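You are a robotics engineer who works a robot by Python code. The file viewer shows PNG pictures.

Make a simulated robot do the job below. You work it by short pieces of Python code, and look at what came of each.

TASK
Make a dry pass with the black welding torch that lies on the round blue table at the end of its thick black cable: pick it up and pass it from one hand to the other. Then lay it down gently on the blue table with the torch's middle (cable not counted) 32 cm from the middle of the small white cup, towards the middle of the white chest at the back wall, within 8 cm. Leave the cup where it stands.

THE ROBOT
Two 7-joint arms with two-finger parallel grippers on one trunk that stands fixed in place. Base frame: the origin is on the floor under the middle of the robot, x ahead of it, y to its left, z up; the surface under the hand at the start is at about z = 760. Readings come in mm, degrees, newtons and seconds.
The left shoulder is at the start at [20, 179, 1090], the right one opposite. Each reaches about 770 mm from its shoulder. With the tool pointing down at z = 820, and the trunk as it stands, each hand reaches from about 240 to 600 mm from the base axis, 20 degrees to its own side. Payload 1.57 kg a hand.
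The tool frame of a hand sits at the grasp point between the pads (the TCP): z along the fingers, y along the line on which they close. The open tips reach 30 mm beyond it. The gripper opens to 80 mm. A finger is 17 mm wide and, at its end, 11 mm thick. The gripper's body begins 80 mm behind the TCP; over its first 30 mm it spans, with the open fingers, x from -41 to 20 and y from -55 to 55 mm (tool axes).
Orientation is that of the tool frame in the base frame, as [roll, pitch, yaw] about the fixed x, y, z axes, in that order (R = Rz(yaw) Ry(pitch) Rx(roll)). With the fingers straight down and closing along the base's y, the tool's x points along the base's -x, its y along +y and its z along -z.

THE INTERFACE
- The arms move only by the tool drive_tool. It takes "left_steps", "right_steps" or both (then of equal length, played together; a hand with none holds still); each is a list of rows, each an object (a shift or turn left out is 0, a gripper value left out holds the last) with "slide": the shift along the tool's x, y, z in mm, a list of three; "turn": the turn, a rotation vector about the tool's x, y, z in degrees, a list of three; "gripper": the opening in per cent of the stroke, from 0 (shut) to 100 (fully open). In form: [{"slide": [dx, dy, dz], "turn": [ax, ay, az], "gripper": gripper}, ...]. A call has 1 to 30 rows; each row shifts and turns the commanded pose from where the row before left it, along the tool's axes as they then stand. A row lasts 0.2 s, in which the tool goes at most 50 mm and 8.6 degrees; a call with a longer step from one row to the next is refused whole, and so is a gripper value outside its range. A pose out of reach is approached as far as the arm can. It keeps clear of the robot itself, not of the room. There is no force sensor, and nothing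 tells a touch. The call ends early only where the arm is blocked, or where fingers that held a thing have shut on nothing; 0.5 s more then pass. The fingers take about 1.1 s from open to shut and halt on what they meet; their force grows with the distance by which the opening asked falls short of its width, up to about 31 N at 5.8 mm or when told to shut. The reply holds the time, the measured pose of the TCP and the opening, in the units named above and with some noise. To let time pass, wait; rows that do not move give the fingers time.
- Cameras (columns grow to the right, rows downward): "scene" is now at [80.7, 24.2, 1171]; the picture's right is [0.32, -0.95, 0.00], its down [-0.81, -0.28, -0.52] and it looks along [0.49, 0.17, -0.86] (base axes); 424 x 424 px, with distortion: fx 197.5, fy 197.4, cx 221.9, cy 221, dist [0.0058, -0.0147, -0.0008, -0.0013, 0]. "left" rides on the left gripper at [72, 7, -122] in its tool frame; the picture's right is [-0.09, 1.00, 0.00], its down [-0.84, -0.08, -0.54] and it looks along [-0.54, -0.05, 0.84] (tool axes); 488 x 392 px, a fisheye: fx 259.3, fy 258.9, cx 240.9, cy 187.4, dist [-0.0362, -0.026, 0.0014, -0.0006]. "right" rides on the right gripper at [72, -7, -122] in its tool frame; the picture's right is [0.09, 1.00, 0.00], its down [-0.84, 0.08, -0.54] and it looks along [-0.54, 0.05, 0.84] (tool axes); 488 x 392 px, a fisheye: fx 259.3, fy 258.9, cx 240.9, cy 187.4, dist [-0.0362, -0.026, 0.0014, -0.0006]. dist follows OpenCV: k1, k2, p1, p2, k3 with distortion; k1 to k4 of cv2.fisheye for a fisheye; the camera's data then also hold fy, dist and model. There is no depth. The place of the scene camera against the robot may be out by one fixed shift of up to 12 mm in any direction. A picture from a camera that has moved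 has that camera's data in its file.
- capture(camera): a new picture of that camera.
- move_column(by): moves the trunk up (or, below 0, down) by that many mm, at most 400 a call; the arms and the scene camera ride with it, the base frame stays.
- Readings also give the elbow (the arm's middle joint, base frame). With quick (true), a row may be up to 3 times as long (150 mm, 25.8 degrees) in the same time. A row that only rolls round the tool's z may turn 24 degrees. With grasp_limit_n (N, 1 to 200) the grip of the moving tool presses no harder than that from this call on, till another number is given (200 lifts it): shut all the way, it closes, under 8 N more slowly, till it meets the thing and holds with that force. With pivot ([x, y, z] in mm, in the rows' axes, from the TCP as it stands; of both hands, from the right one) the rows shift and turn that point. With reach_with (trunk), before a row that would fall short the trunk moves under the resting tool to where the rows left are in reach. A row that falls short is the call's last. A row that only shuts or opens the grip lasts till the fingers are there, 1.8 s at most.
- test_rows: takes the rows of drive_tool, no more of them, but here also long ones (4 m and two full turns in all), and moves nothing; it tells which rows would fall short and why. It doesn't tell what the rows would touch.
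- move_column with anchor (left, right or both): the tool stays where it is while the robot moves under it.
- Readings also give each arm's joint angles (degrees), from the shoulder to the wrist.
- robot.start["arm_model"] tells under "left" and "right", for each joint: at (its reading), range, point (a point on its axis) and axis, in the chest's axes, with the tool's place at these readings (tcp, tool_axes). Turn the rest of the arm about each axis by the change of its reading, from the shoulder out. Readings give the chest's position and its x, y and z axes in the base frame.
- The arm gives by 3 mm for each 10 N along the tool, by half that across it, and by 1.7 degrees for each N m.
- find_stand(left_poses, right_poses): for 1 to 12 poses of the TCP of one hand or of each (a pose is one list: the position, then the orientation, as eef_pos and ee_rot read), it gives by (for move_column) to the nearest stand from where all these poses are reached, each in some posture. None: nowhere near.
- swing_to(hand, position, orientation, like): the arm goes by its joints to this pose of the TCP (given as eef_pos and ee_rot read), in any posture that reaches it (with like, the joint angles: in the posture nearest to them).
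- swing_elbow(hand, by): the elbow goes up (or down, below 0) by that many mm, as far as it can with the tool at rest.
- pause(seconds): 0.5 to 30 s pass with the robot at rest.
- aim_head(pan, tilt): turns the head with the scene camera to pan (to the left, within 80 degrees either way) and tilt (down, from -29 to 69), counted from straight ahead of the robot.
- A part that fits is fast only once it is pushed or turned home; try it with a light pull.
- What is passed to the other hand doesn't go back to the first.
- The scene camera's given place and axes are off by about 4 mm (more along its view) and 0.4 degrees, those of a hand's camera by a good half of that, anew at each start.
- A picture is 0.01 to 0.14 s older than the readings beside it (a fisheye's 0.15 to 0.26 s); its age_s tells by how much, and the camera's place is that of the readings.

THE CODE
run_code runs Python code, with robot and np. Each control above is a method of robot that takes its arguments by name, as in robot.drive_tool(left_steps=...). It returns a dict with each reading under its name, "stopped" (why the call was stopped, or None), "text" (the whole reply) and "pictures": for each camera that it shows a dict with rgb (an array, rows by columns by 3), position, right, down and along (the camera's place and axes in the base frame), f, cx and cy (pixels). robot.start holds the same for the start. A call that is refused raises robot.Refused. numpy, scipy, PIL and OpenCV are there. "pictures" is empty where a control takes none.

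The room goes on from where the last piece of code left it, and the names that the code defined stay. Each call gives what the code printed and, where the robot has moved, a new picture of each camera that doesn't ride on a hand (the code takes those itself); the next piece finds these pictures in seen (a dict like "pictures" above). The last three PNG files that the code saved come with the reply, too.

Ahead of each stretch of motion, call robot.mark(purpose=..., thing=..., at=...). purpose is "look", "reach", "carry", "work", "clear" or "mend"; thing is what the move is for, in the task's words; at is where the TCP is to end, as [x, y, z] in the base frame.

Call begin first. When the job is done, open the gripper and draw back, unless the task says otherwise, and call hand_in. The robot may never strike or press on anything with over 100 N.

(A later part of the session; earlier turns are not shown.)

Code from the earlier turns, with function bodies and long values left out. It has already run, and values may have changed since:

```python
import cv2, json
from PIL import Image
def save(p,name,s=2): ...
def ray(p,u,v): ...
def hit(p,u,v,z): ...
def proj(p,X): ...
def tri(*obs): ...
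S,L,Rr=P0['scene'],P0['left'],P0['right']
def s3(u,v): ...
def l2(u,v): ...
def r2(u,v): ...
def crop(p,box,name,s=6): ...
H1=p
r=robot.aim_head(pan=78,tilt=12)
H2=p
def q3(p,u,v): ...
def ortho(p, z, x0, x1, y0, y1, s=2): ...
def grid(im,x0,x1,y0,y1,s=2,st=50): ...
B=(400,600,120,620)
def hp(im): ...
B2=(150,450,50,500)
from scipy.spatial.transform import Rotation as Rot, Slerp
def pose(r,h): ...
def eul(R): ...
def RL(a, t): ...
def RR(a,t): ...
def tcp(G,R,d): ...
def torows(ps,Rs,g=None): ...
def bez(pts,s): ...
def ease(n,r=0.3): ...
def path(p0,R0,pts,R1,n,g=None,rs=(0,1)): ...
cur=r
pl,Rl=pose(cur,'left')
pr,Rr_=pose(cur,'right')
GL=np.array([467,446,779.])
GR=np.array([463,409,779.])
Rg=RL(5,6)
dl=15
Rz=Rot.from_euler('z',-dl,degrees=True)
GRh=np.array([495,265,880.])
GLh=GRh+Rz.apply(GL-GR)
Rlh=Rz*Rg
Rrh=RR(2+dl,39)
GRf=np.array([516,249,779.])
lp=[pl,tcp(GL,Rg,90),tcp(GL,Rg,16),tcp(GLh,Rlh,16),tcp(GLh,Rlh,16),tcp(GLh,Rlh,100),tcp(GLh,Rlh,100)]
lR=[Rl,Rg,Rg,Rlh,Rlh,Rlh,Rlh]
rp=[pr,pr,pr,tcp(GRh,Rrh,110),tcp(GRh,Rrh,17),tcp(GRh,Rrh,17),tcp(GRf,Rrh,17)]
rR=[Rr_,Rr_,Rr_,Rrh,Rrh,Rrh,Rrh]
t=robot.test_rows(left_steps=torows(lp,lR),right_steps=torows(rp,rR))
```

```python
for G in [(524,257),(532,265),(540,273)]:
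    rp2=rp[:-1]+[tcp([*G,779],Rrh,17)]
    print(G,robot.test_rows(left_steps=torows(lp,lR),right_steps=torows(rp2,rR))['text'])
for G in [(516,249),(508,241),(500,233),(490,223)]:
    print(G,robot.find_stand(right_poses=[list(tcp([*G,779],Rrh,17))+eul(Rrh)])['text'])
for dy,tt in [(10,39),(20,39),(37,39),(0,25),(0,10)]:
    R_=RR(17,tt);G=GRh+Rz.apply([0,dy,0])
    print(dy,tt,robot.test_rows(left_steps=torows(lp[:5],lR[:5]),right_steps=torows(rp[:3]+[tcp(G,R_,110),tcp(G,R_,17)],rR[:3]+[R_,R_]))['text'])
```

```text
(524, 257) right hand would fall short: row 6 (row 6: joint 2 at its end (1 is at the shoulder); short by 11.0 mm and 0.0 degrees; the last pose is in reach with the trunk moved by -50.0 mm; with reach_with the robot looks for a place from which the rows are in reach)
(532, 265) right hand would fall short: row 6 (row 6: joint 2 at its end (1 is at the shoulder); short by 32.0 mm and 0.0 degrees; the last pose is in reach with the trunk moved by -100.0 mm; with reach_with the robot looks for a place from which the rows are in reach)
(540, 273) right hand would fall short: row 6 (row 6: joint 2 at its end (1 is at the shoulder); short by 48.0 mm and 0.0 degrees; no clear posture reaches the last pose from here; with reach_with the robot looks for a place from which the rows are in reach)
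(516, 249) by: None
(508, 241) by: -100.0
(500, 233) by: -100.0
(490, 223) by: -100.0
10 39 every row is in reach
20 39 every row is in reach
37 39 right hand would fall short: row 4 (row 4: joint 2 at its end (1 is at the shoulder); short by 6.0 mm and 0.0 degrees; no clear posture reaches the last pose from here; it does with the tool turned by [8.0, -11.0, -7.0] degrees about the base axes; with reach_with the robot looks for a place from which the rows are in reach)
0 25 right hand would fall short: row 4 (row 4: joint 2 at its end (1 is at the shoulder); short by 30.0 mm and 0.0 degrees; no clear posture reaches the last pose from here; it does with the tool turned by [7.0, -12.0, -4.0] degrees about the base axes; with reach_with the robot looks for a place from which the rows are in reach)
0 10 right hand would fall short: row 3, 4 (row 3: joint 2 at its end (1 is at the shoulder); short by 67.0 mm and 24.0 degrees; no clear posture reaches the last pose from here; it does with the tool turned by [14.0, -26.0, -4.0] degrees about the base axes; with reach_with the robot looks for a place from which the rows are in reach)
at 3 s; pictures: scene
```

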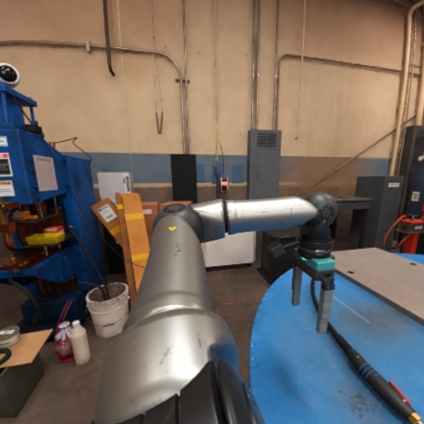

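```python
robot.mark(purpose='reach',thing='black welding torch',at=tcp(GL,Rg,16).round().tolist())
ph=tcp(GL,Rg,85)
rows=path(pl,Rl,[tcp(GL,Rg,190),ph],Rg,16,100)
print(max(np.linalg.norm(x['turn']) for x in rows),max(np.linalg.norm(x['slide']) for x in rows))
t=robot.test_rows(left_steps=rows)['text'];print(t)
if 'every row' in t:
    cur=robot.drive_tool(left_steps=rows);print(cur['text'])
    L1=robot.capture(camera='left')['pictures']['left'];save(L1,'l1.png',2)
    H3=robot.capture(camera='scene')['pictures']['scene'];save(H3,'h3.png',3)
    B=(420,540,280,560)
    Image.fromarray(np.vstack([grid(ortho(p,779,*B,s=4),*B,s=4,st=20) for p in (L,L1)])).save('a.png')
```

```text
7.586978729535138 22.97063879277228
every row is in reach
t: 6.7
left_eef_pos: [468.4, 455.2, 863.6]
left_ee_rot: [179.8, 6.0, 85.1]
left_finger_gap: 80.1
left_joint angles: [-66.2, 141.2, 5.8, 45.1, 163.7, -69.0, -122.0]
left_elbow: [241.1, 360.0, 1159.4]
right_eef_pos: [394.0, 74.3, 978.9]
right_ee_rot: [180.0, 0.0, 180.0]
right_finger_gap: 80.0
right_joint angles: [89.0, 2.7, -68.8, 81.3, 85.6, -110.8, 77.6]
right_elbow: [313.4, -167.8, 1094.7]
left joints allow a turn about the tool's z of: [50.0, -290.0]
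trunk travel left (down, up): [-143.0, 427.0]
chest position: [-0.4, 0.7, 1091.4]
chest axes: [[1.0, 0.0, 0.0], [0.0, 1.0, 0.0001], [0.0, -0.0001, 1.0]]
head pan, tilt: [77.9, 12.1]
at 7 s; pictures: scene, l1.png, h3.png, a.png
```

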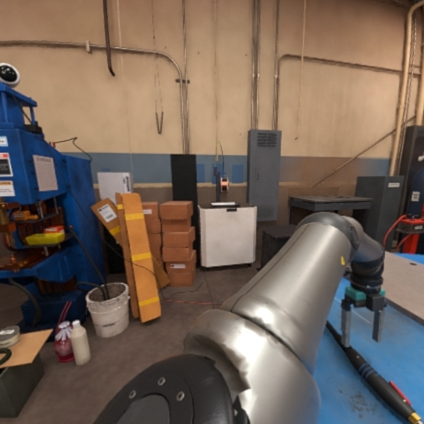

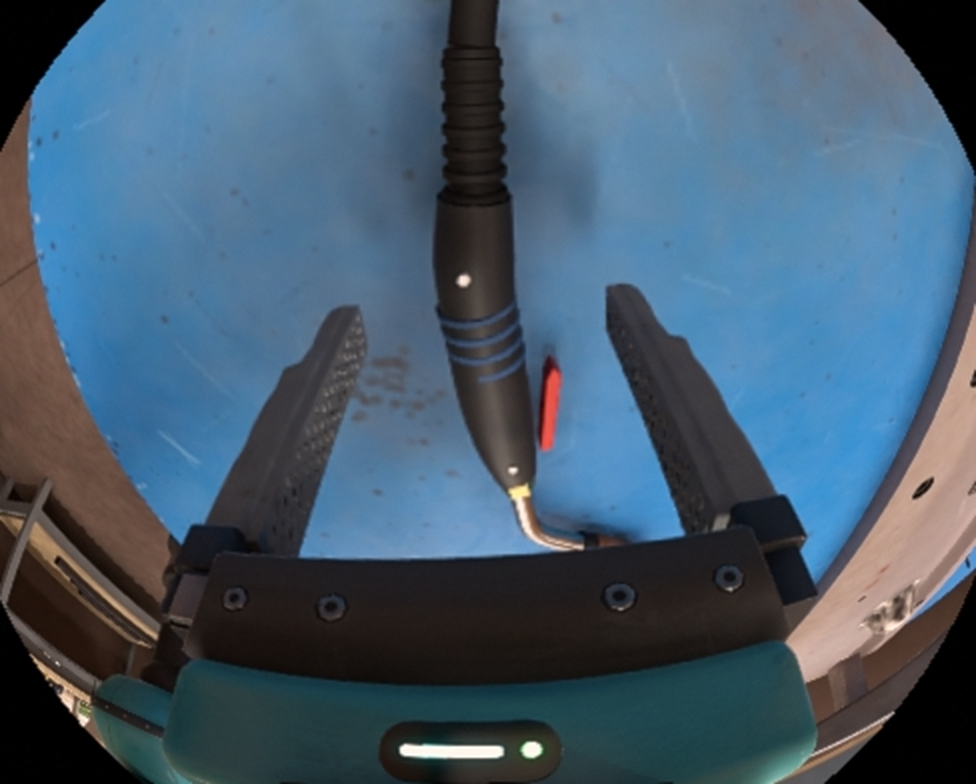

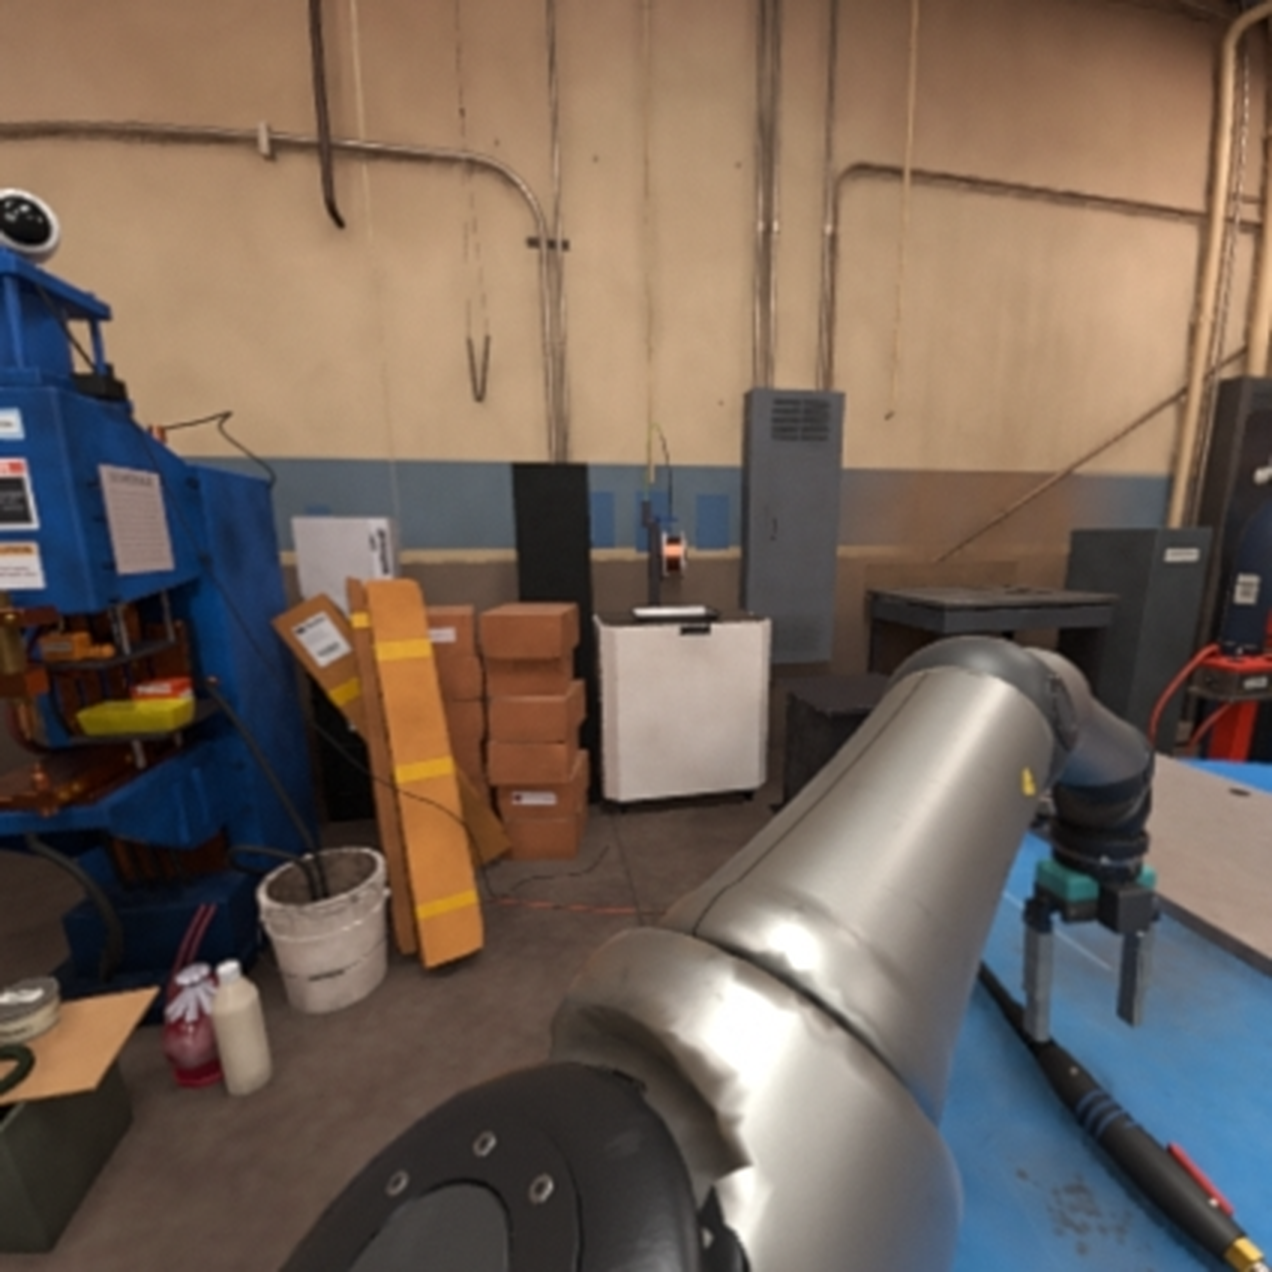

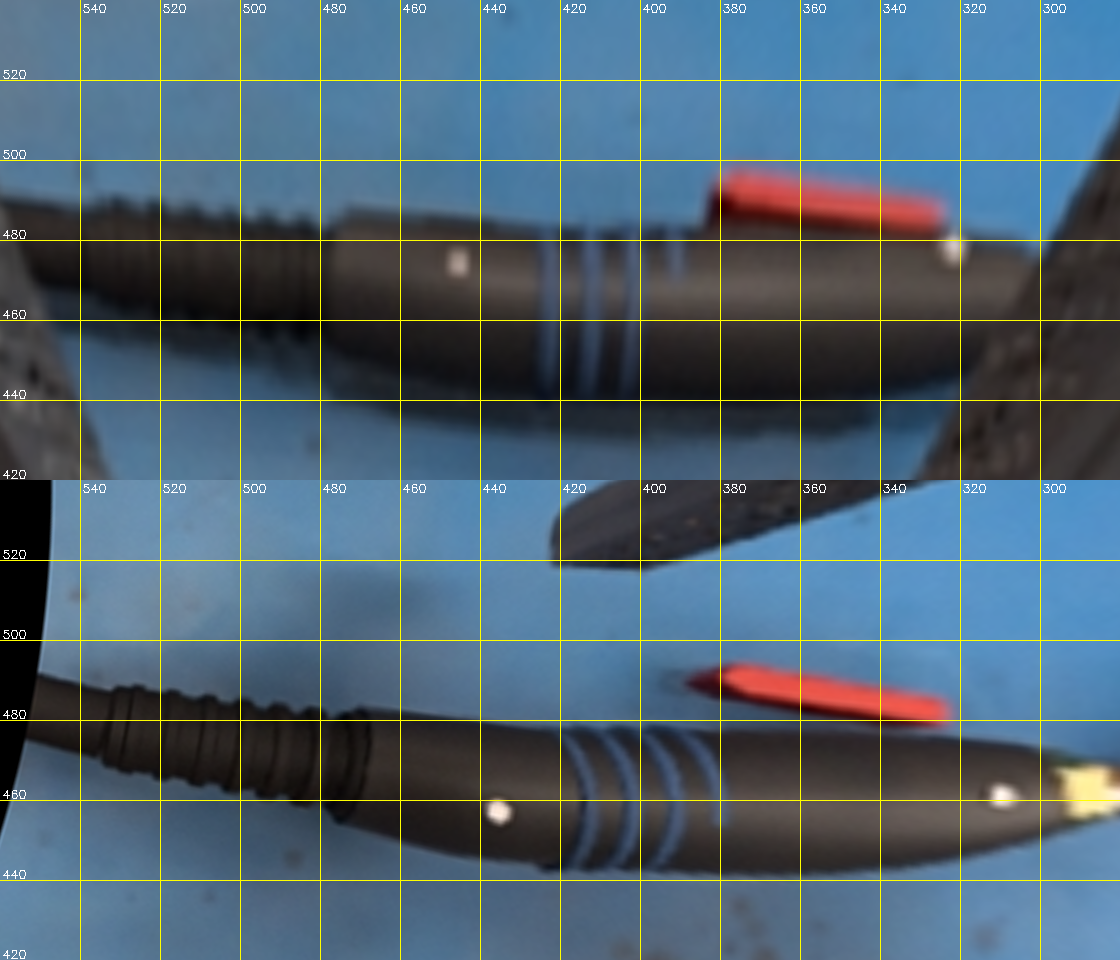

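```python
fa,fb=hit(*q3(H3,618,812),0),hit(*q3(H3,750,800),0);print(fa,fb)
for uv in [(597,622),(771,619)]:
    o,d=ray(*q3(H3,*uv));print(o+d*(2680-o[1])/d[1])
cup=np.array([509,-135.]);chest=np.array([685,2900.]);goal=cup+320*(chest-cup)/np.linalg.norm(chest-cup);print('goal',goal)
def h2(p,u,v): return (p,(u+.5)/2-.5,(v+.5)/2-.5)
print('rear screw',tri((L,150+626/6-.5,170+260/6-.5),h2(L1,463,280)))
print('front screw',tri((L,150+180/6-.5,170+298/6-.5),h2(L1,513,470)))
GL=np.array([463.5,444,778.]);GR=np.array([460.5,409,778.])
Rg=RL(8.5,6)
pl,Rl=pose(cur,'left');pr,Rr_=pose(cur,'right')
for dl,GRh in [(15,[485,255,870.]),(10,[485,255,870.]),(20,[490,255,870.])]:
    Rz=Rot.from_euler('z',-dl,degrees=True);GRh=np.array(GRh);GLh=GRh+Rz.apply(GL-GR)
    Rlh=Rz*Rg;Rrh=RR(2+dl,41)
    lp=[pl,tcp(GL,Rg,17),tcp(GL,Rg,17)+[0,0,50],tcp(GLh,Rlh,17),tcp(GLh,Rlh,17),tcp(GLh,Rlh,100),tcp(GLh,Rlh,100)]
    lR=[Rl,Rg,Rg,Rlh,Rlh,Rlh,Rlh]
    rp=[pr,pr,pr,tcp(GRh,Rrh,110),tcp(GRh,Rrh,17),tcp(GRh,Rrh,17),tcp([514,246,778],Rrh,17)]
    rR=[Rr_,Rr_,Rr_,Rrh,Rrh,Rrh,Rrh]
    print(dl,robot.test_rows(left_steps=torows(lp,lR),right_steps=torows(rp,rR))['text'])
```

```text
[ 347.28692913 2646.20043717    0.        ] [9.91970173e+02 2.63852022e+03 2.27373675e-13]
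[ 274.78469228 2680.          888.26919771]
[1082.55336714 2680.          878.55322226]
goal [527.52571342 184.46329671]
rear screw (array([459.4, 445.5, 797.8]), [0.1, 0.1])
front screw (array([463.2, 328.8, 796.2]), [0.4, 0.4])
15 left hand would fall short: row 1 (row 1: joint 1, 5 at its end (1 is at the shoulder); short by 58.0 mm and 3.0 degrees; another posture of the arm reaches the last pose; with reach_with the robot looks for a place from which the rows are in reach)
10 left hand would fall short: row 1 (row 1: joint 1, 5 at its end (1 is at the shoulder); short by 58.0 mm and 3.0 degrees; another posture of the arm reaches the last pose; with reach_with the robot looks for a place from which the rows are in reach)
20 left hand would fall short: row 1 (row 1: joint 1, 5 at its end (1 is at the shoulder); short by 58.0 mm and 3.0 degrees; another posture of the arm reaches the last pose; with reach_with the robot looks for a place from which the rows are in reach)
at 7 s; pictures: scene
```

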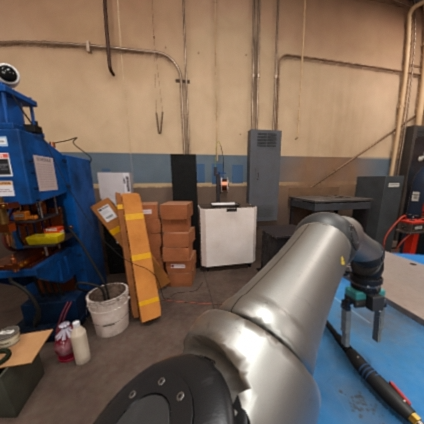

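```python
from scipy.optimize import minimize, least_squares
AM=robot.start['arm_model']
def fk(h,q,cz=1091.3):
    m=AM[h];R=np.eye(3);t=np.zeros(3);pts=[]
    for i in range(7):
        a=np.array(m['axis'][i]);p=np.array(m['point'][i]);pts.append(R@p+t)
        Ri=Rot.from_rotvec(a/np.linalg.norm(a)*np.radians(q[i]-m['at'][i])).as_matrix()
        t=t+R@(p-Ri@p);R=R@Ri
    c=np.array([-0.4,0.8,cz])
    return R@np.array(m['tcp'])+t+c,Rot.from_matrix(R@np.array(m['tool_axes']).T),np.array(pts)+c
print(fk('left',cur['left_joint angles'])[0],eul(fk('left',cur['left_joint angles'])[1]))
def best(h,p,R,q0,cz):
    rg=np.array(AM[h]['range'])
    def eq(x):
        a,b,_=fk(h,x[:7],cz);return np.r_[(a-p)/5,(b.inv()*R).as_rotvec(degrees=True)]
    s=minimize(lambda x:-x[7],np.r_[q0,0],constraints=[dict(type='eq',fun=eq),dict(type='ineq',fun=lambda x:np.r_[x[:7]-rg[:,0]-x[7],rg[:,1]-x[:7]-x[7]])],method='SLSQP',options=dict(maxiter=150))
    return s.x[:7].round(),round(s.x[7],1),round(np.abs(eq(s.x)).max(),2)
dl=15;Rz=Rot.from_euler('z',-dl,degrees=True);GRh=np.array([495,255,870.]);GLh=GRh+Rz.apply(GL-GR);Rlh=Rz*Rg;Rrh=RR(2+dl,41)
for dz in (-68,-85,-100,-120):
    print('trunk',dz)
    q=cur['left_joint angles']
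    for nm,p_,R_ in [('grasp',tcp(GL,Rg,17),Rg),('up',tcp(GL,Rg,17)+[0,0,50],Rg),('hand',tcp(GLh,Rlh,17),Rlh),('off',tcp(GLh,Rlh,100),Rlh)]:
        b=best('left',p_,R_,q,1091.3+dz);print(' L',nm,b)
    q=cur['right_joint angles']
    for nm,p_,R_ in [('pre',tcp(GRh,Rrh,110),Rrh),('hand',tcp(GRh,Rrh,17),Rrh),('lay',tcp([520,252,778],Rrh,17),Rrh)]:
        b=best('right',p_,R_,[89,-10,-70,50,85,-60,0],1091.3+dz);print(' R',nm,b)
for uv in [(240,740),(400,815),(500,855),(600,882),(700,903),(900,918),(1100,897)]: print('edge',hit(*s3(*uv),760).round())
for uv in [(540,975),(620,963),(700,975),(800,1005),(900,1065),(1000,1160)]: print('torso',hit(*s3(*uv),760).round(),hit(*s3(*uv),900).round())
```

```text
[467.29649617 456.01512825 864.24733808] [179.7, 6.1, 85.2]
trunk -68
 L grasp (array([ -64.,  141.,    6.,   50.,  162.,  -67., -124.]), np.float64(2.0), np.float64(0.0))
 L up (array([ -58.,  139.,   11.,   49.,  154.,  -74., -120.]), np.float64(7.7), np.float64(0.0))
 L hand (array([ -63.,  144.,   47.,   57.,  128.,  -83., -104.]), np.float64(3.2), np.float64(0.0))
 L off (array([ -65.,  146.,   68.,   43.,  115., -102., -106.]), np.float64(1.2), np.float64(0.0))
 R pre (array([102.,   6., -90.,  73., 106., -54.,  -7.]), np.float64(29.3), np.float64(0.0))
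 R hand (array([ 92.,  -7., -90.,  56., 100., -51., -13.]), np.float64(15.9), np.float64(0.0))
 R lay (array([ 81., -12., -90.,  40., 100., -47., -28.]), np.float64(10.5), np.float64(0.0))
trunk -85
 L grasp (array([ -62.,  141.,    7.,   50.,  160.,  -69., -122.]), np.float64(4.2), np.float64(0.0))
 L up (array([ -57.,  138.,   15.,   48.,  149.,  -77., -118.]), np.float64(9.0), np.float64(0.0))
 L hand (array([ -63.,  144.,   51.,   56.,  126.,  -87., -103.]), np.float64(3.4), np.float64(0.0))
 L off (array([ -66.,  147.,   75.,   39.,  110., -106., -106.]), np.float64(-0.2), np.float64(0.0))
 R pre (array([104.,   6., -90.,  72., 108., -55.,  -8.]), np.float64(28.9), np.float64(0.0))
 R hand (array([ 95.,  -7., -90.,  56., 103., -52., -13.]), np.float64(15.8), np.float64(0.0))
 R lay (array([ 83., -12., -90.,  42., 101., -48., -26.]), np.float64(11.2), np.float64(0.0))
trunk -100
 L grasp (array([ -60.,  141.,    8.,   50.,  158.,  -71., -121.]), np.float64(6.0), np.float64(0.0))
 L up (array([ -56.,  137.,   18.,   47.,  146.,  -80., -117.]), np.float64(9.8), np.float64(0.0))
 L hand (array([ -63.,  144.,   54.,   54.,  124.,  -90., -103.]), np.float64(3.4), np.float64(0.0))
 L off (array([ -68.,  149.,   85.,   35.,  102., -111., -108.]), np.float64(-2.0), np.float64(0.0))
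 R pre (array([106.,   5., -90.,  71., 110., -56.,  -8.]), np.float64(28.4), np.float64(0.0))
 R hand (array([ 97.,  -7., -90.,  55., 104., -53., -13.]), np.float64(15.5), np.float64(0.0))
 R lay (array([ 85., -11., -90.,  43., 102., -49., -25.]), np.float64(11.6), np.float64(0.0))
trunk -120
 L grasp (array([ -58.,  139.,   12.,   49.,  153.,  -74., -119.]), np.float64(7.9), np.float64(0.0))
 L up (array([ -56.,  137.,   23.,   46.,  142.,  -84., -116.]), np.float64(10.5), np.float64(0.0))
 L hand (array([ -63.,  144.,   59.,   52.,  122.,  -94., -103.]), np.float64(3.2), np.float64(0.0))
 L off (array([ -68.,  154.,   90.,   25.,   96., -115., -112.]), np.float64(-6.5), np.float64(0.0))
 R pre (array([109.,   5., -90.,  68., 113., -58., -10.]), np.float64(27.7), np.float64(0.0))
 R hand (array([ 99.,  -8., -90.,  54., 107., -54., -14.]), np.float64(15.1), np.float64(0.0))
 R lay (array([ 87., -11., -90.,  44., 103., -50., -24.]), np.float64(11.9), np.float64(0.0))
edge [148. 386. 760.]
edge [138. 241. 760.]
edge [135. 162. 760.]
edge [141.  91. 760.]
edge [150.  25. 760.]
edge [ 183. -100.  760.]
edge [ 238. -224.  760.]
torso [ 78. 106. 760.] [ 79.  78. 900.]
torso [100.  61. 760.] [ 94.  49. 900.]
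torso [110.  12. 760.] [100.  16. 900.]
torso [114. -49. 760.] [103. -24. 900.]
torso [ 103. -111.  760.] [ 95. -65. 900.]
torso [  76. -169.  760.] [  77. -103.  900.]
at 7 s; pictures: none, as the robot has not moved
```

```python
for dz in (70,85,100):
  for dl,GRh in [(15,[495,262,865.]),(15,[490,280,865.])]:
    D=np.array([0,0,dz])
    Rz=Rot.from_euler('z',-dl,degrees=True);GRh=np.array(GRh);GLh=GRh+Rz.apply(GL-GR)
    Rlh=Rz*Rg;Rrh=RR(2+dl,41)
    lp=[pl]+[x+D for x in [pl,tcp(GL,Rg,17),tcp(GL,Rg,17)+[0,0,50],tcp(GLh,Rlh,17),tcp(GLh,Rlh,17),tcp(GLh,Rlh,75)+[10,25,0],np.array([450,420,960]),np.array([450,420,960])]]
    lR=[Rl,Rl,Rg,Rg,Rlh,Rlh,Rlh,Rlh,Rlh]
    rp=[pr,pr,pr,pr]+[x+D for x in [tcp(GRh,Rrh,110),tcp(GRh,Rrh,17),tcp(GRh,Rrh,17),tcp(GRh,Rrh,17),tcp([522,255,778],Rrh,17)]]
    rR=[Rr_]*4+[Rrh]*5
    print(dz,GRh,robot.test_rows(left_steps=torows(lp,lR),right_steps=torows(rp,rR))['text'])
```

```text
70 [495. 262. 865.] every row is in reach
70 [490. 280. 865.] every row is in reach
85 [495. 262. 865.] every row is in reach
85 [490. 280. 865.] every row is in reach
100 [495. 262. 865.] left hand would fall short: row 6 (row 6: joint 1, 2 at its end (1 is at the shoulder); short by 12.0 mm and 0.0 degrees; another posture of the arm reaches the last pose; with reach_with the robot looks for a place from which the rows are in reach)
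100 [490. 280. 865.] left hand would fall short: row 6 (row 6: joint 1, 2 at its end (1 is at the shoulder); short by 7.0 mm and 0.0 degrees; another posture of the arm reaches the last pose; with reach_with the robot looks for a place from which the rows are in reach)
at 7 s; pictures: scene
```

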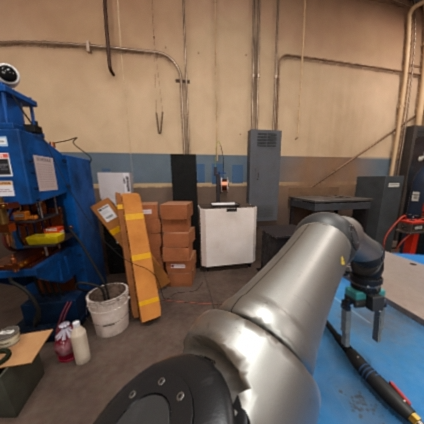

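```python
robot.mark(purpose='reach',thing='black welding torch',at=tcp(GL,Rg,17).round().tolist())
robot.aim_head(pan=30,tilt=35)
cur=robot.move_column(by=-80,anchor='left');print(cur['text'])
pl,Rl=pose(cur,'left')
pg=tcp(GL,Rg,17.5)
rows=path(pl,Rl,[tcp(GL,Rg,55),pg],Rg,7,75)
t=robot.test_rows(left_steps=rows)['text'];print(t)
if 'every row' in t and not cur['stopped']:
    cur=robot.drive_tool(left_steps=rows);print(cur['text'])
    L2=robot.capture(camera='left')['pictures']['left'];save(L2,'l1.png',2)
    H4=robot.capture(camera='scene')['pictures']['scene'];save(H4,'h3.png',3)
```

```text
t: 10.2
left_eef_pos: [467.9, 454.9, 864.2]
left_ee_rot: [179.8, 6.0, 85.2]
left_finger_gap: 80.1
left_joint angles: [-57.2, 143.1, 2.9, 42.6, 163.2, -79.2, -121.2]
left_elbow: [229.8, 352.8, 1110.0]
right_eef_pos: [394.5, 74.4, 899.4]
right_ee_rot: [180.0, 0.0, 180.0]
right_finger_gap: 80.0
right_joint angles: [89.3, 2.7, -68.7, 81.1, 85.8, -110.9, 77.6]
right_elbow: [310.8, -166.7, 1014.7]
trunk travel left (down, up): [-63.0, 507.0]
chest position: [-0.3, -0.8, 1008.3]
chest axes: [[1.0, 0.0, 0.0002], [0.0, 1.0, 0.0001], [-0.0002, -0.0001, 1.0]]
head pan, tilt: [30.1, 34.9]
every row is in reach
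t: 12.1
left_eef_pos: [463.0, 445.1, 794.6]
left_ee_rot: [-179.8, 6.3, 81.5]
left_finger_gap: 59.9
left_joint angles: [-64.6, 135.3, 21.4, 49.1, 145.1, -72.2, -116.9]
left_elbow: [230.1, 375.3, 1077.5]
right_eef_pos: [394.6, 74.5, 898.9]
right_ee_rot: [180.0, 0.0, 180.0]
right_finger_gap: 80.0
right_joint angles: [89.1, 2.7, -68.8, 81.3, 85.7, -110.7, 77.6]
right_elbow: [311.8, -170.0, 1015.8]
left joints allow a turn about the tool's z of: [50.0, -290.0]
trunk travel left (down, up): [-63.0, 507.0]
chest position: [0.2, -0.3, 1010.1]
chest axes: [[1.0, 0.0, -0.0001], [0.0, 1.0, 0.0], [0.0001, 0.0, 1.0]]
head pan, tilt: [30.1, 34.9]
at 12 s; pictures: scene, l1.png, h3.png
```

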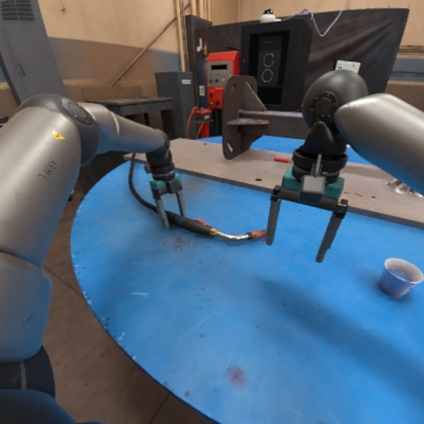

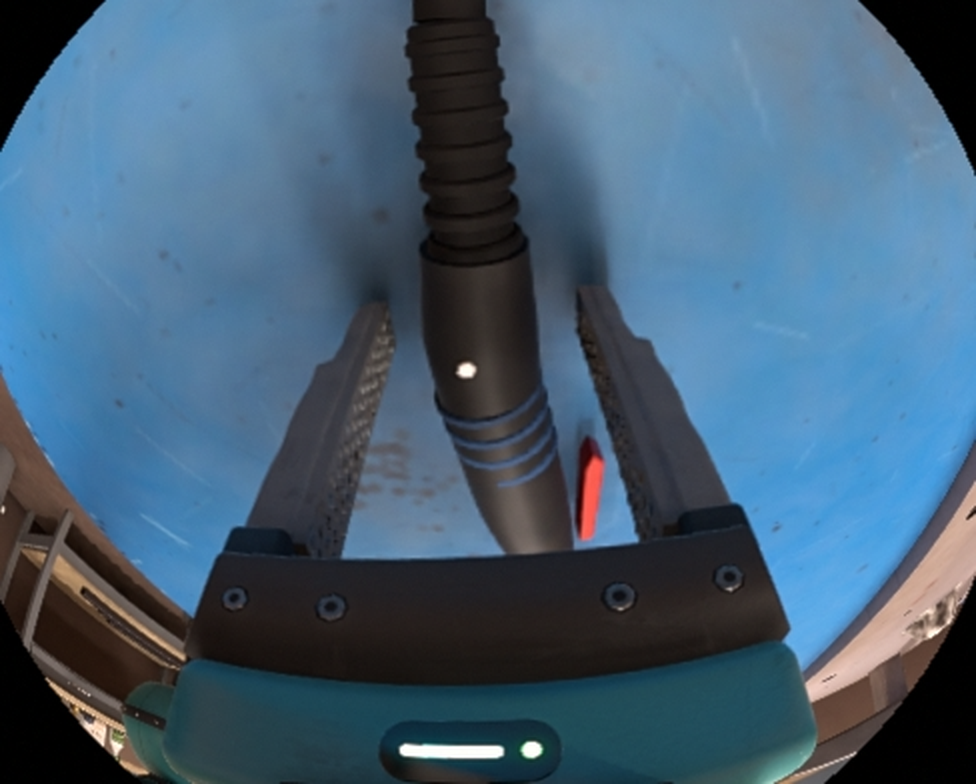

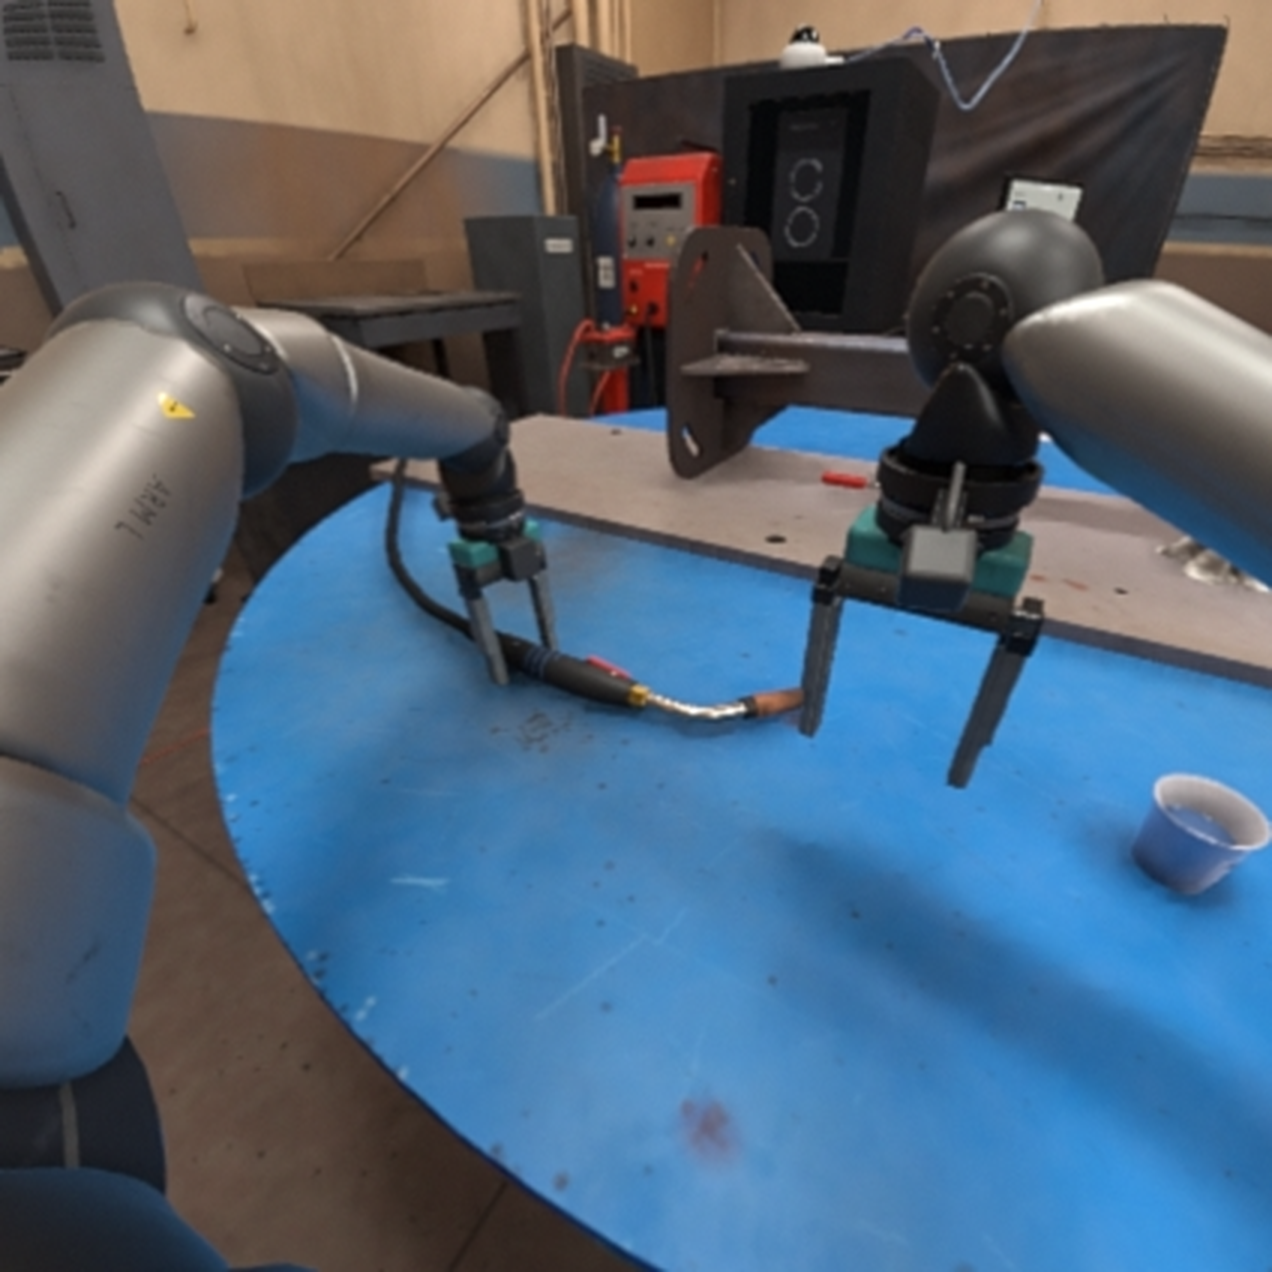

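```python
cur=robot.drive_tool(left_steps=[dict(gripper=0)]);print(cur['left_finger_gap'],cur['left_eef_pos'],cur['left_ee_rot'],cur['stopped'])
L3=robot.capture(camera='left')['pictures']['left'];grip0=cur
pl,Rl=pose(cur,'left')
if 24<cur['left_finger_gap']<42:
    pu=pl+[6,-12,75]
    robot.mark(purpose='carry',thing='black welding torch',at=pu.round().tolist())
    rows=path(pl,Rl,[pl+[0,0,55],pu],Rl,9)
    t=robot.test_rows(left_steps=rows)['text'];print(t)
    if 'every row' in t:
        cur=robot.drive_tool(left_steps=rows);print(cur['text'])
L4=robot.capture(camera='left')['pictures']['left']
Image.fromarray(np.hstack([L3['rgb'],L4['rgb']])).resize((1952,784),Image.LANCZOS).save('l1.png')
H5=robot.capture(camera='scene')['pictures']['scene'];crop(H5,(100,120,310,270),'h3.png',6)
```

```text
37.3 [463.0, 445.0, 794.6] [-179.7, 6.2, 81.1] None
every row is in reach
t: 15.2
left_eef_pos: [470.7, 434.7, 868.5]
left_ee_rot: [-179.5, 5.7, 81.2]
left_finger_gap: 37.1
left_joint angles: [-58.2, 135.6, 28.6, 47.2, 137.4, -83.2, -112.7]
left_elbow: [217.1, 372.5, 1103.6]
right_eef_pos: [393.9, 75.8, 898.4]
right_ee_rot: [180.0, 0.0, 180.0]
right_finger_gap: 80.0
right_joint angles: [89.1, 2.7, -68.8, 81.3, 85.7, -110.8, 77.6]
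right_elbow: [311.6, -166.4, 1013.2]
left joints allow a turn about the tool's z of: [60.0, -290.0]
trunk travel left (down, up): [-63.0, 507.0]
chest position: [0.8, 1.1, 1010.4]
chest axes: [[1.0, 0.0, -0.0005], [0.0, 1.0, -0.0007], [0.0005, 0.0007, 1.0]]
head pan, tilt: [30.1, 34.9]
at 15 s; pictures: scene, l1.png, h3.png
```

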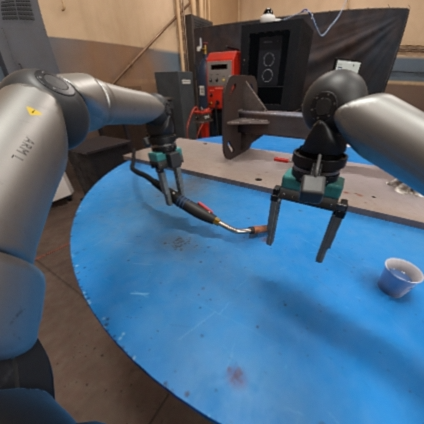

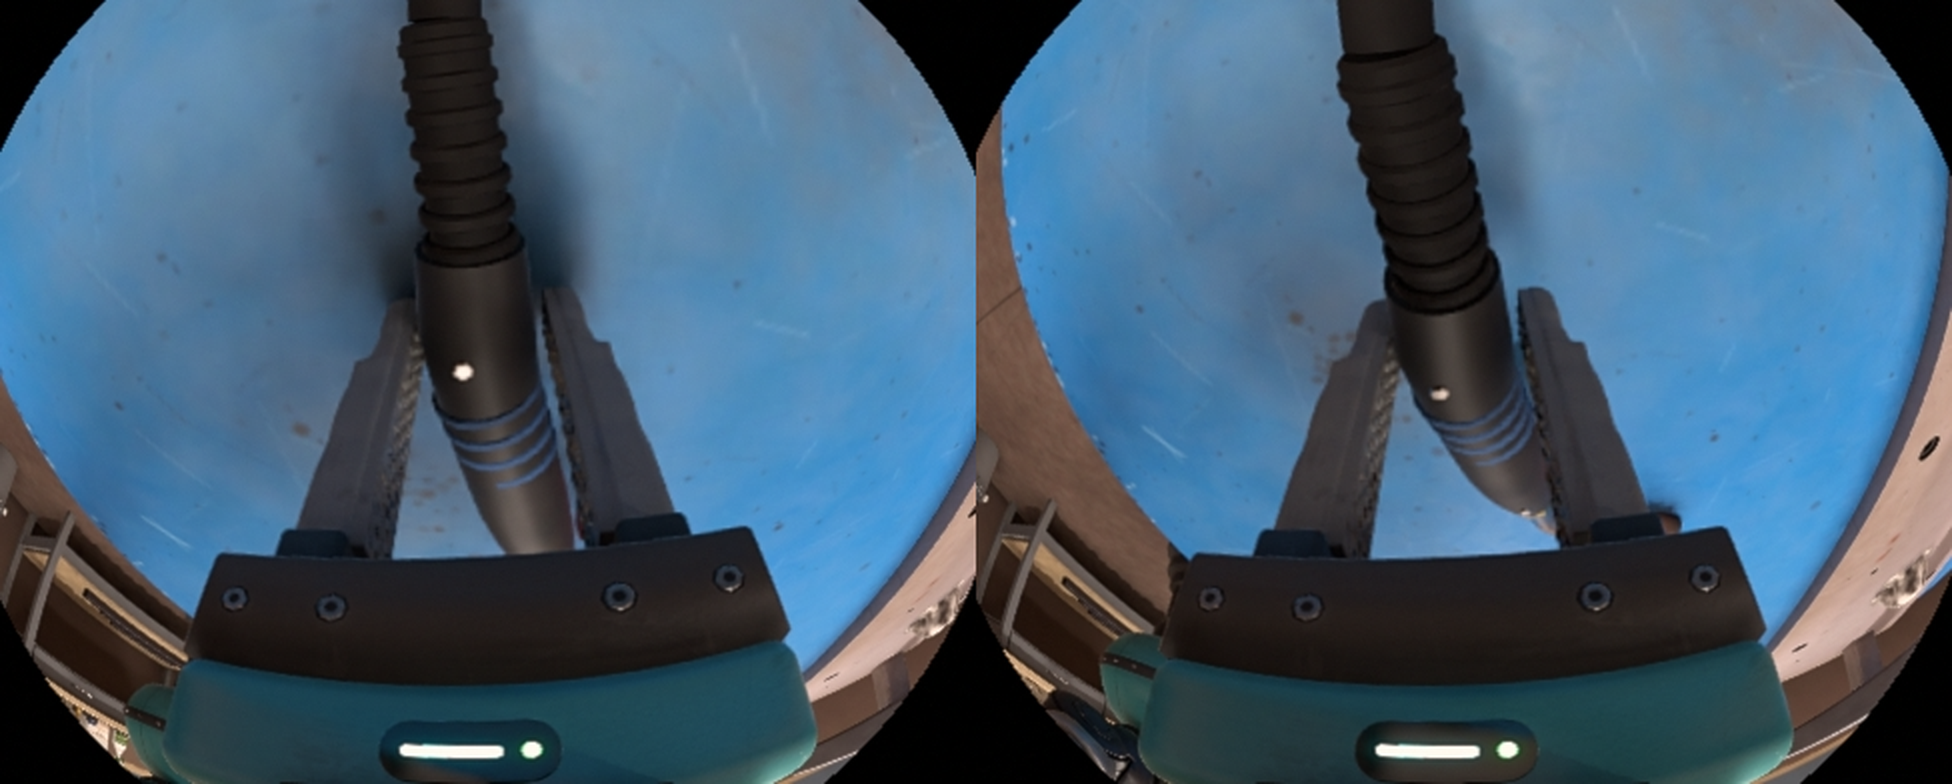

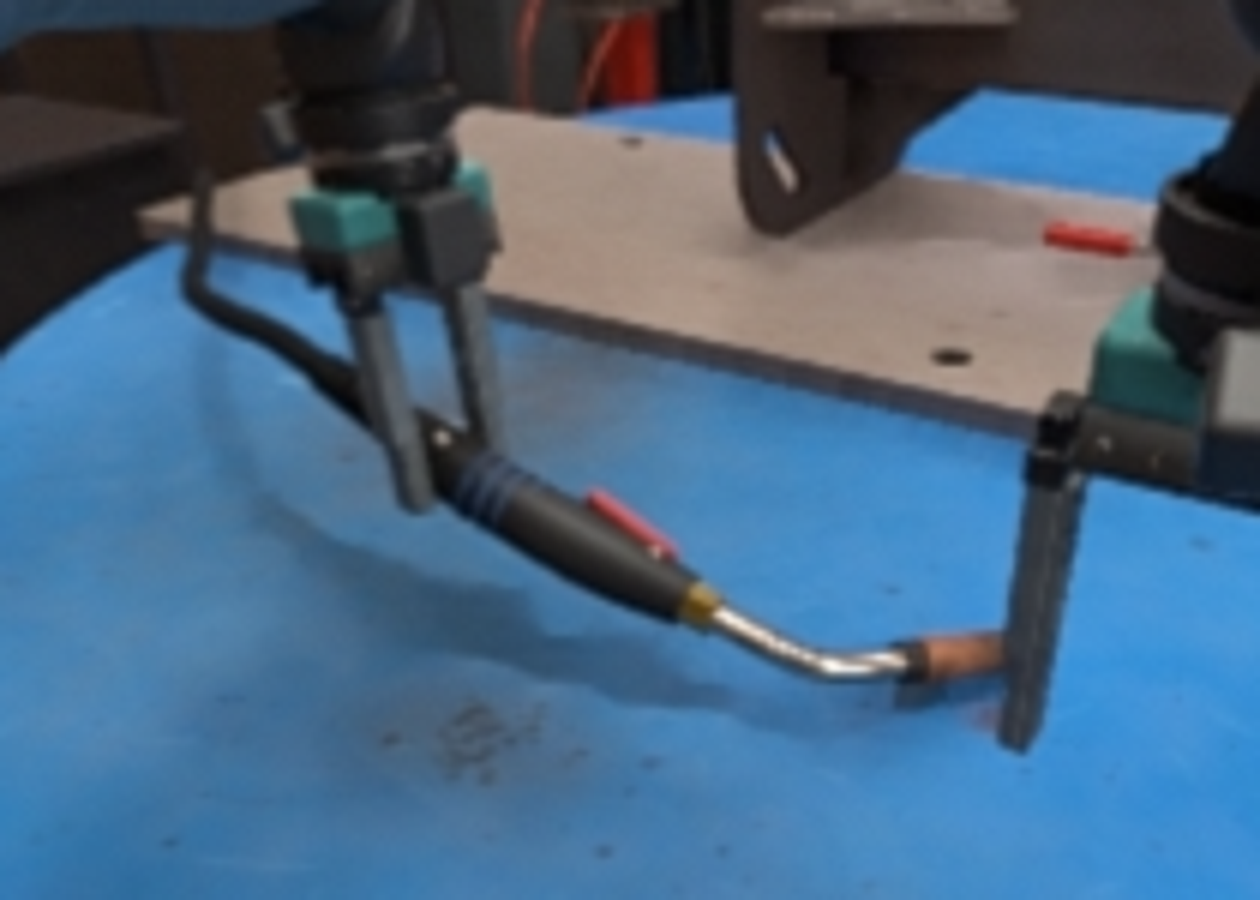

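```python
R5=robot.capture(camera='right')['pictures']['right'];save(R5,'r.png',3)
crop(H5,(110,135,190,215),'a.png',12)
crop(H4,(110,135,190,215),'b.png',12)
```

```text
at 15 s; pictures: r.png, a.png, b.png
```

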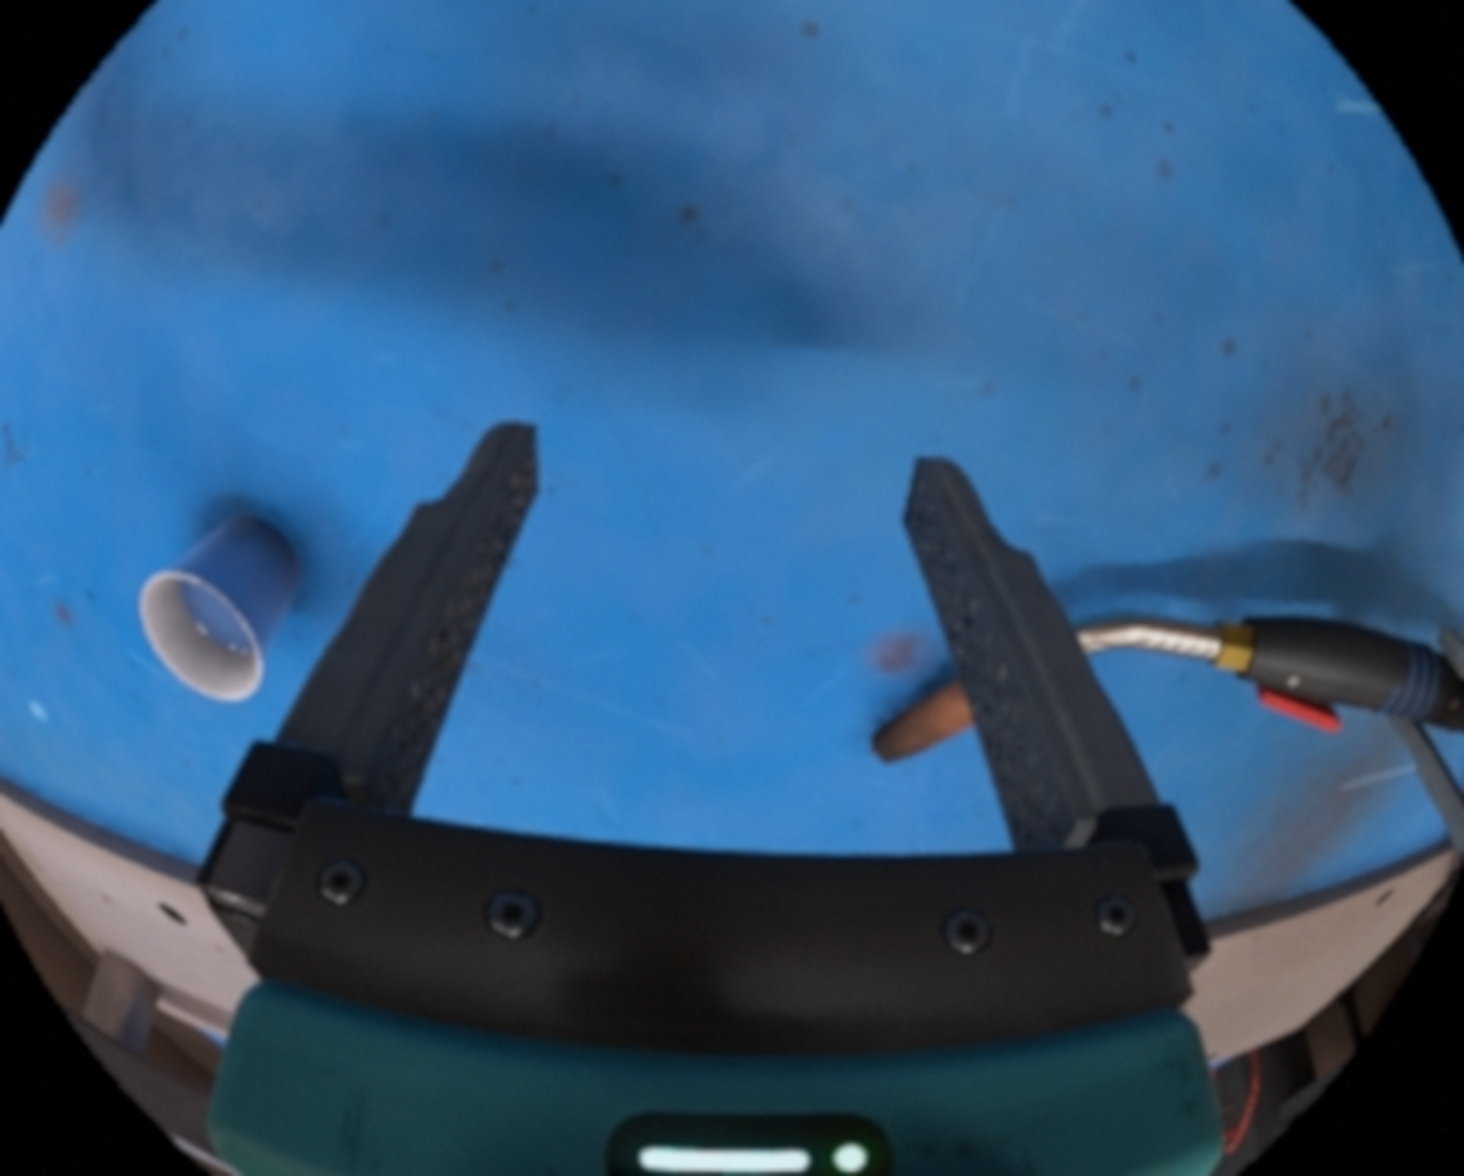

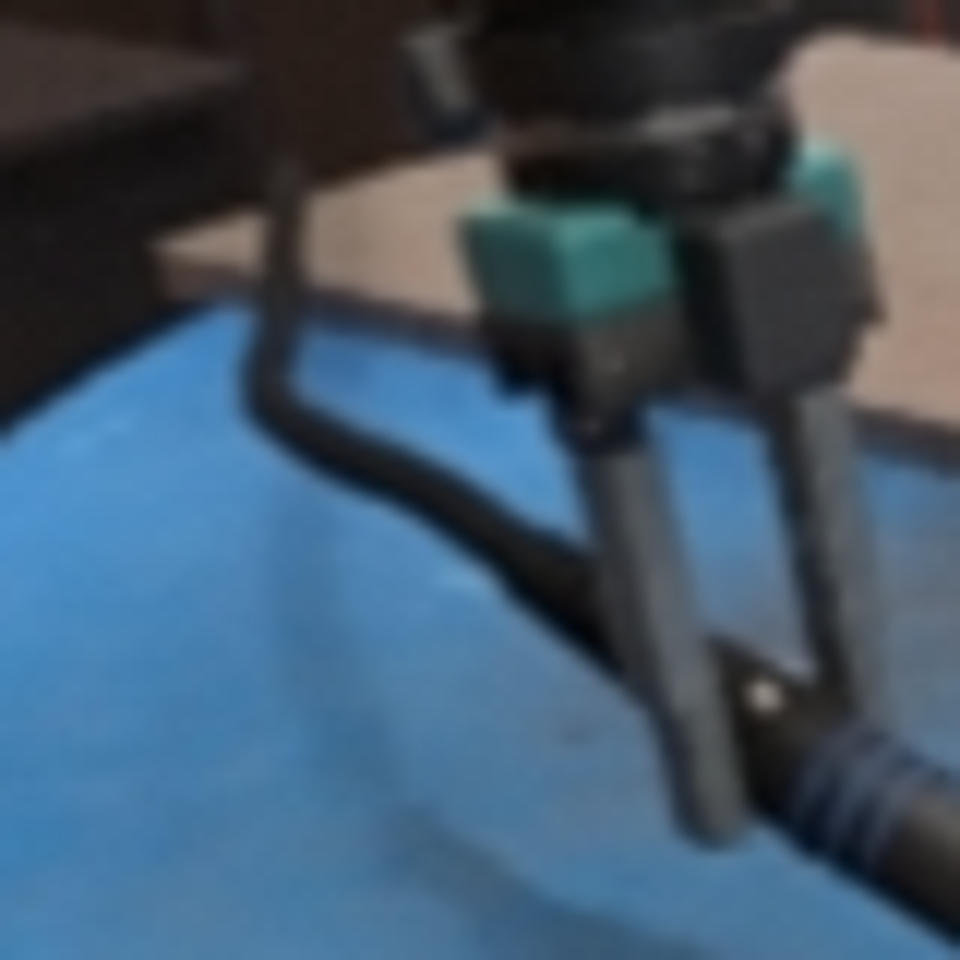

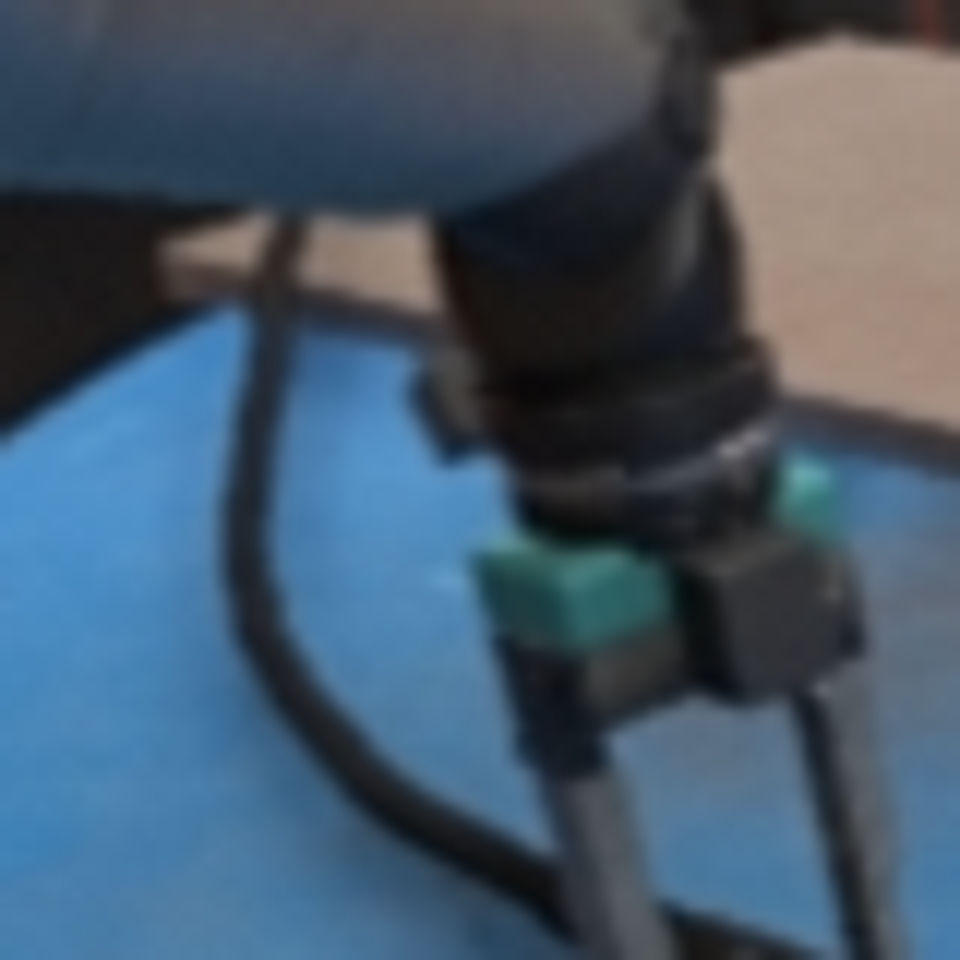

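```python
def c6(p,u,v,x0=100,y0=120,s=6): return (p,x0+(u+.5)/s-.5,y0+(v+.5)/s-.5)
print('brass',tri(c6(H5,700,606),q3(R5,1236,647)))
print('front screw',tri(c6(H5,656,552),q3(R5,1293,681),h2(L4,1527-976,513)))
print('rear screw',tri(c6(H5,442,437),h2(L4,1439-976,394)))
print('tip',hit(*q3(R5,880,747),771))
print('cable end px',(proj(H5,[898.5,1117.8,813.4])+.5-[110,135])*12, (proj(H1,[898.5,1117.8,813.4])+.5-[60,230])*8)
for nm,p_,uv in [('H1',H1,(60+255/8,230+210/8)),('H5',H5,(110+287/12,135+160/12)),('S',S,(166/3,162/3))]:
    o,d=ray(p_,uv[0]-.5,uv[1]-.5);print(nm,o+d*(1118-o[1])/d[1])
pl,Rl=pose(cur,'left')
print('screw in tool now',Rl.inv().apply(tri(c6(H5,442,437),h2(L4,1439-976,394))[0]-pl))
p_,R_=pose(grip0,'left');print('before',R_.inv().apply(np.array([459.4,445.5,797.8])-p_))
for z in (930,950,970,990):
  for tl in (6,0,-6):
    R1=RL(23,tl)
    print(z,tl,robot.test_rows(left_steps=torows([pl,np.array([478,405,z]),np.array([495,305,z])],[Rl,RL(12,tl),R1]))['text'][:120])
```

```text
brass (array([465.5, 281.7, 826.5]), [1.9, 1.9])
front screw (array([474.2, 313.6, 839. ]), [3.3, 3.0, 1.6])
rear screw (array([463.5, 423.8, 872.3]), [1.9, 1.9])
tip [578.26254725 165.21651877 771.        ]
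cable end px [[302.92488659 144.48133312]] [[249.42114585 199.86393516]]
H1 [ 901.67500361 1118.          804.28132045]
H5 [ 887.34060606 1118.          808.41230467]
S [ 896.96545836 1118.          803.4503889 ]
screw in tool now [-12.19189628  -5.47019748  -2.55433056]
before [-0.40820704 -3.65058237 -3.1554105 ]
930 6 every row is in reach
930 0 every row is in reach
930 -6 every row is in reach
950 6 every row is in reach
950 0 every row is in reach
950 -6 every row is in reach
970 6 every row is in reach
970 0 every row is in reach
970 -6 every row is in reach
990 6 every row is in reach
990 0 every row is in reach
990 -6 every row is in reach
at 15 s; pictures: scene
```

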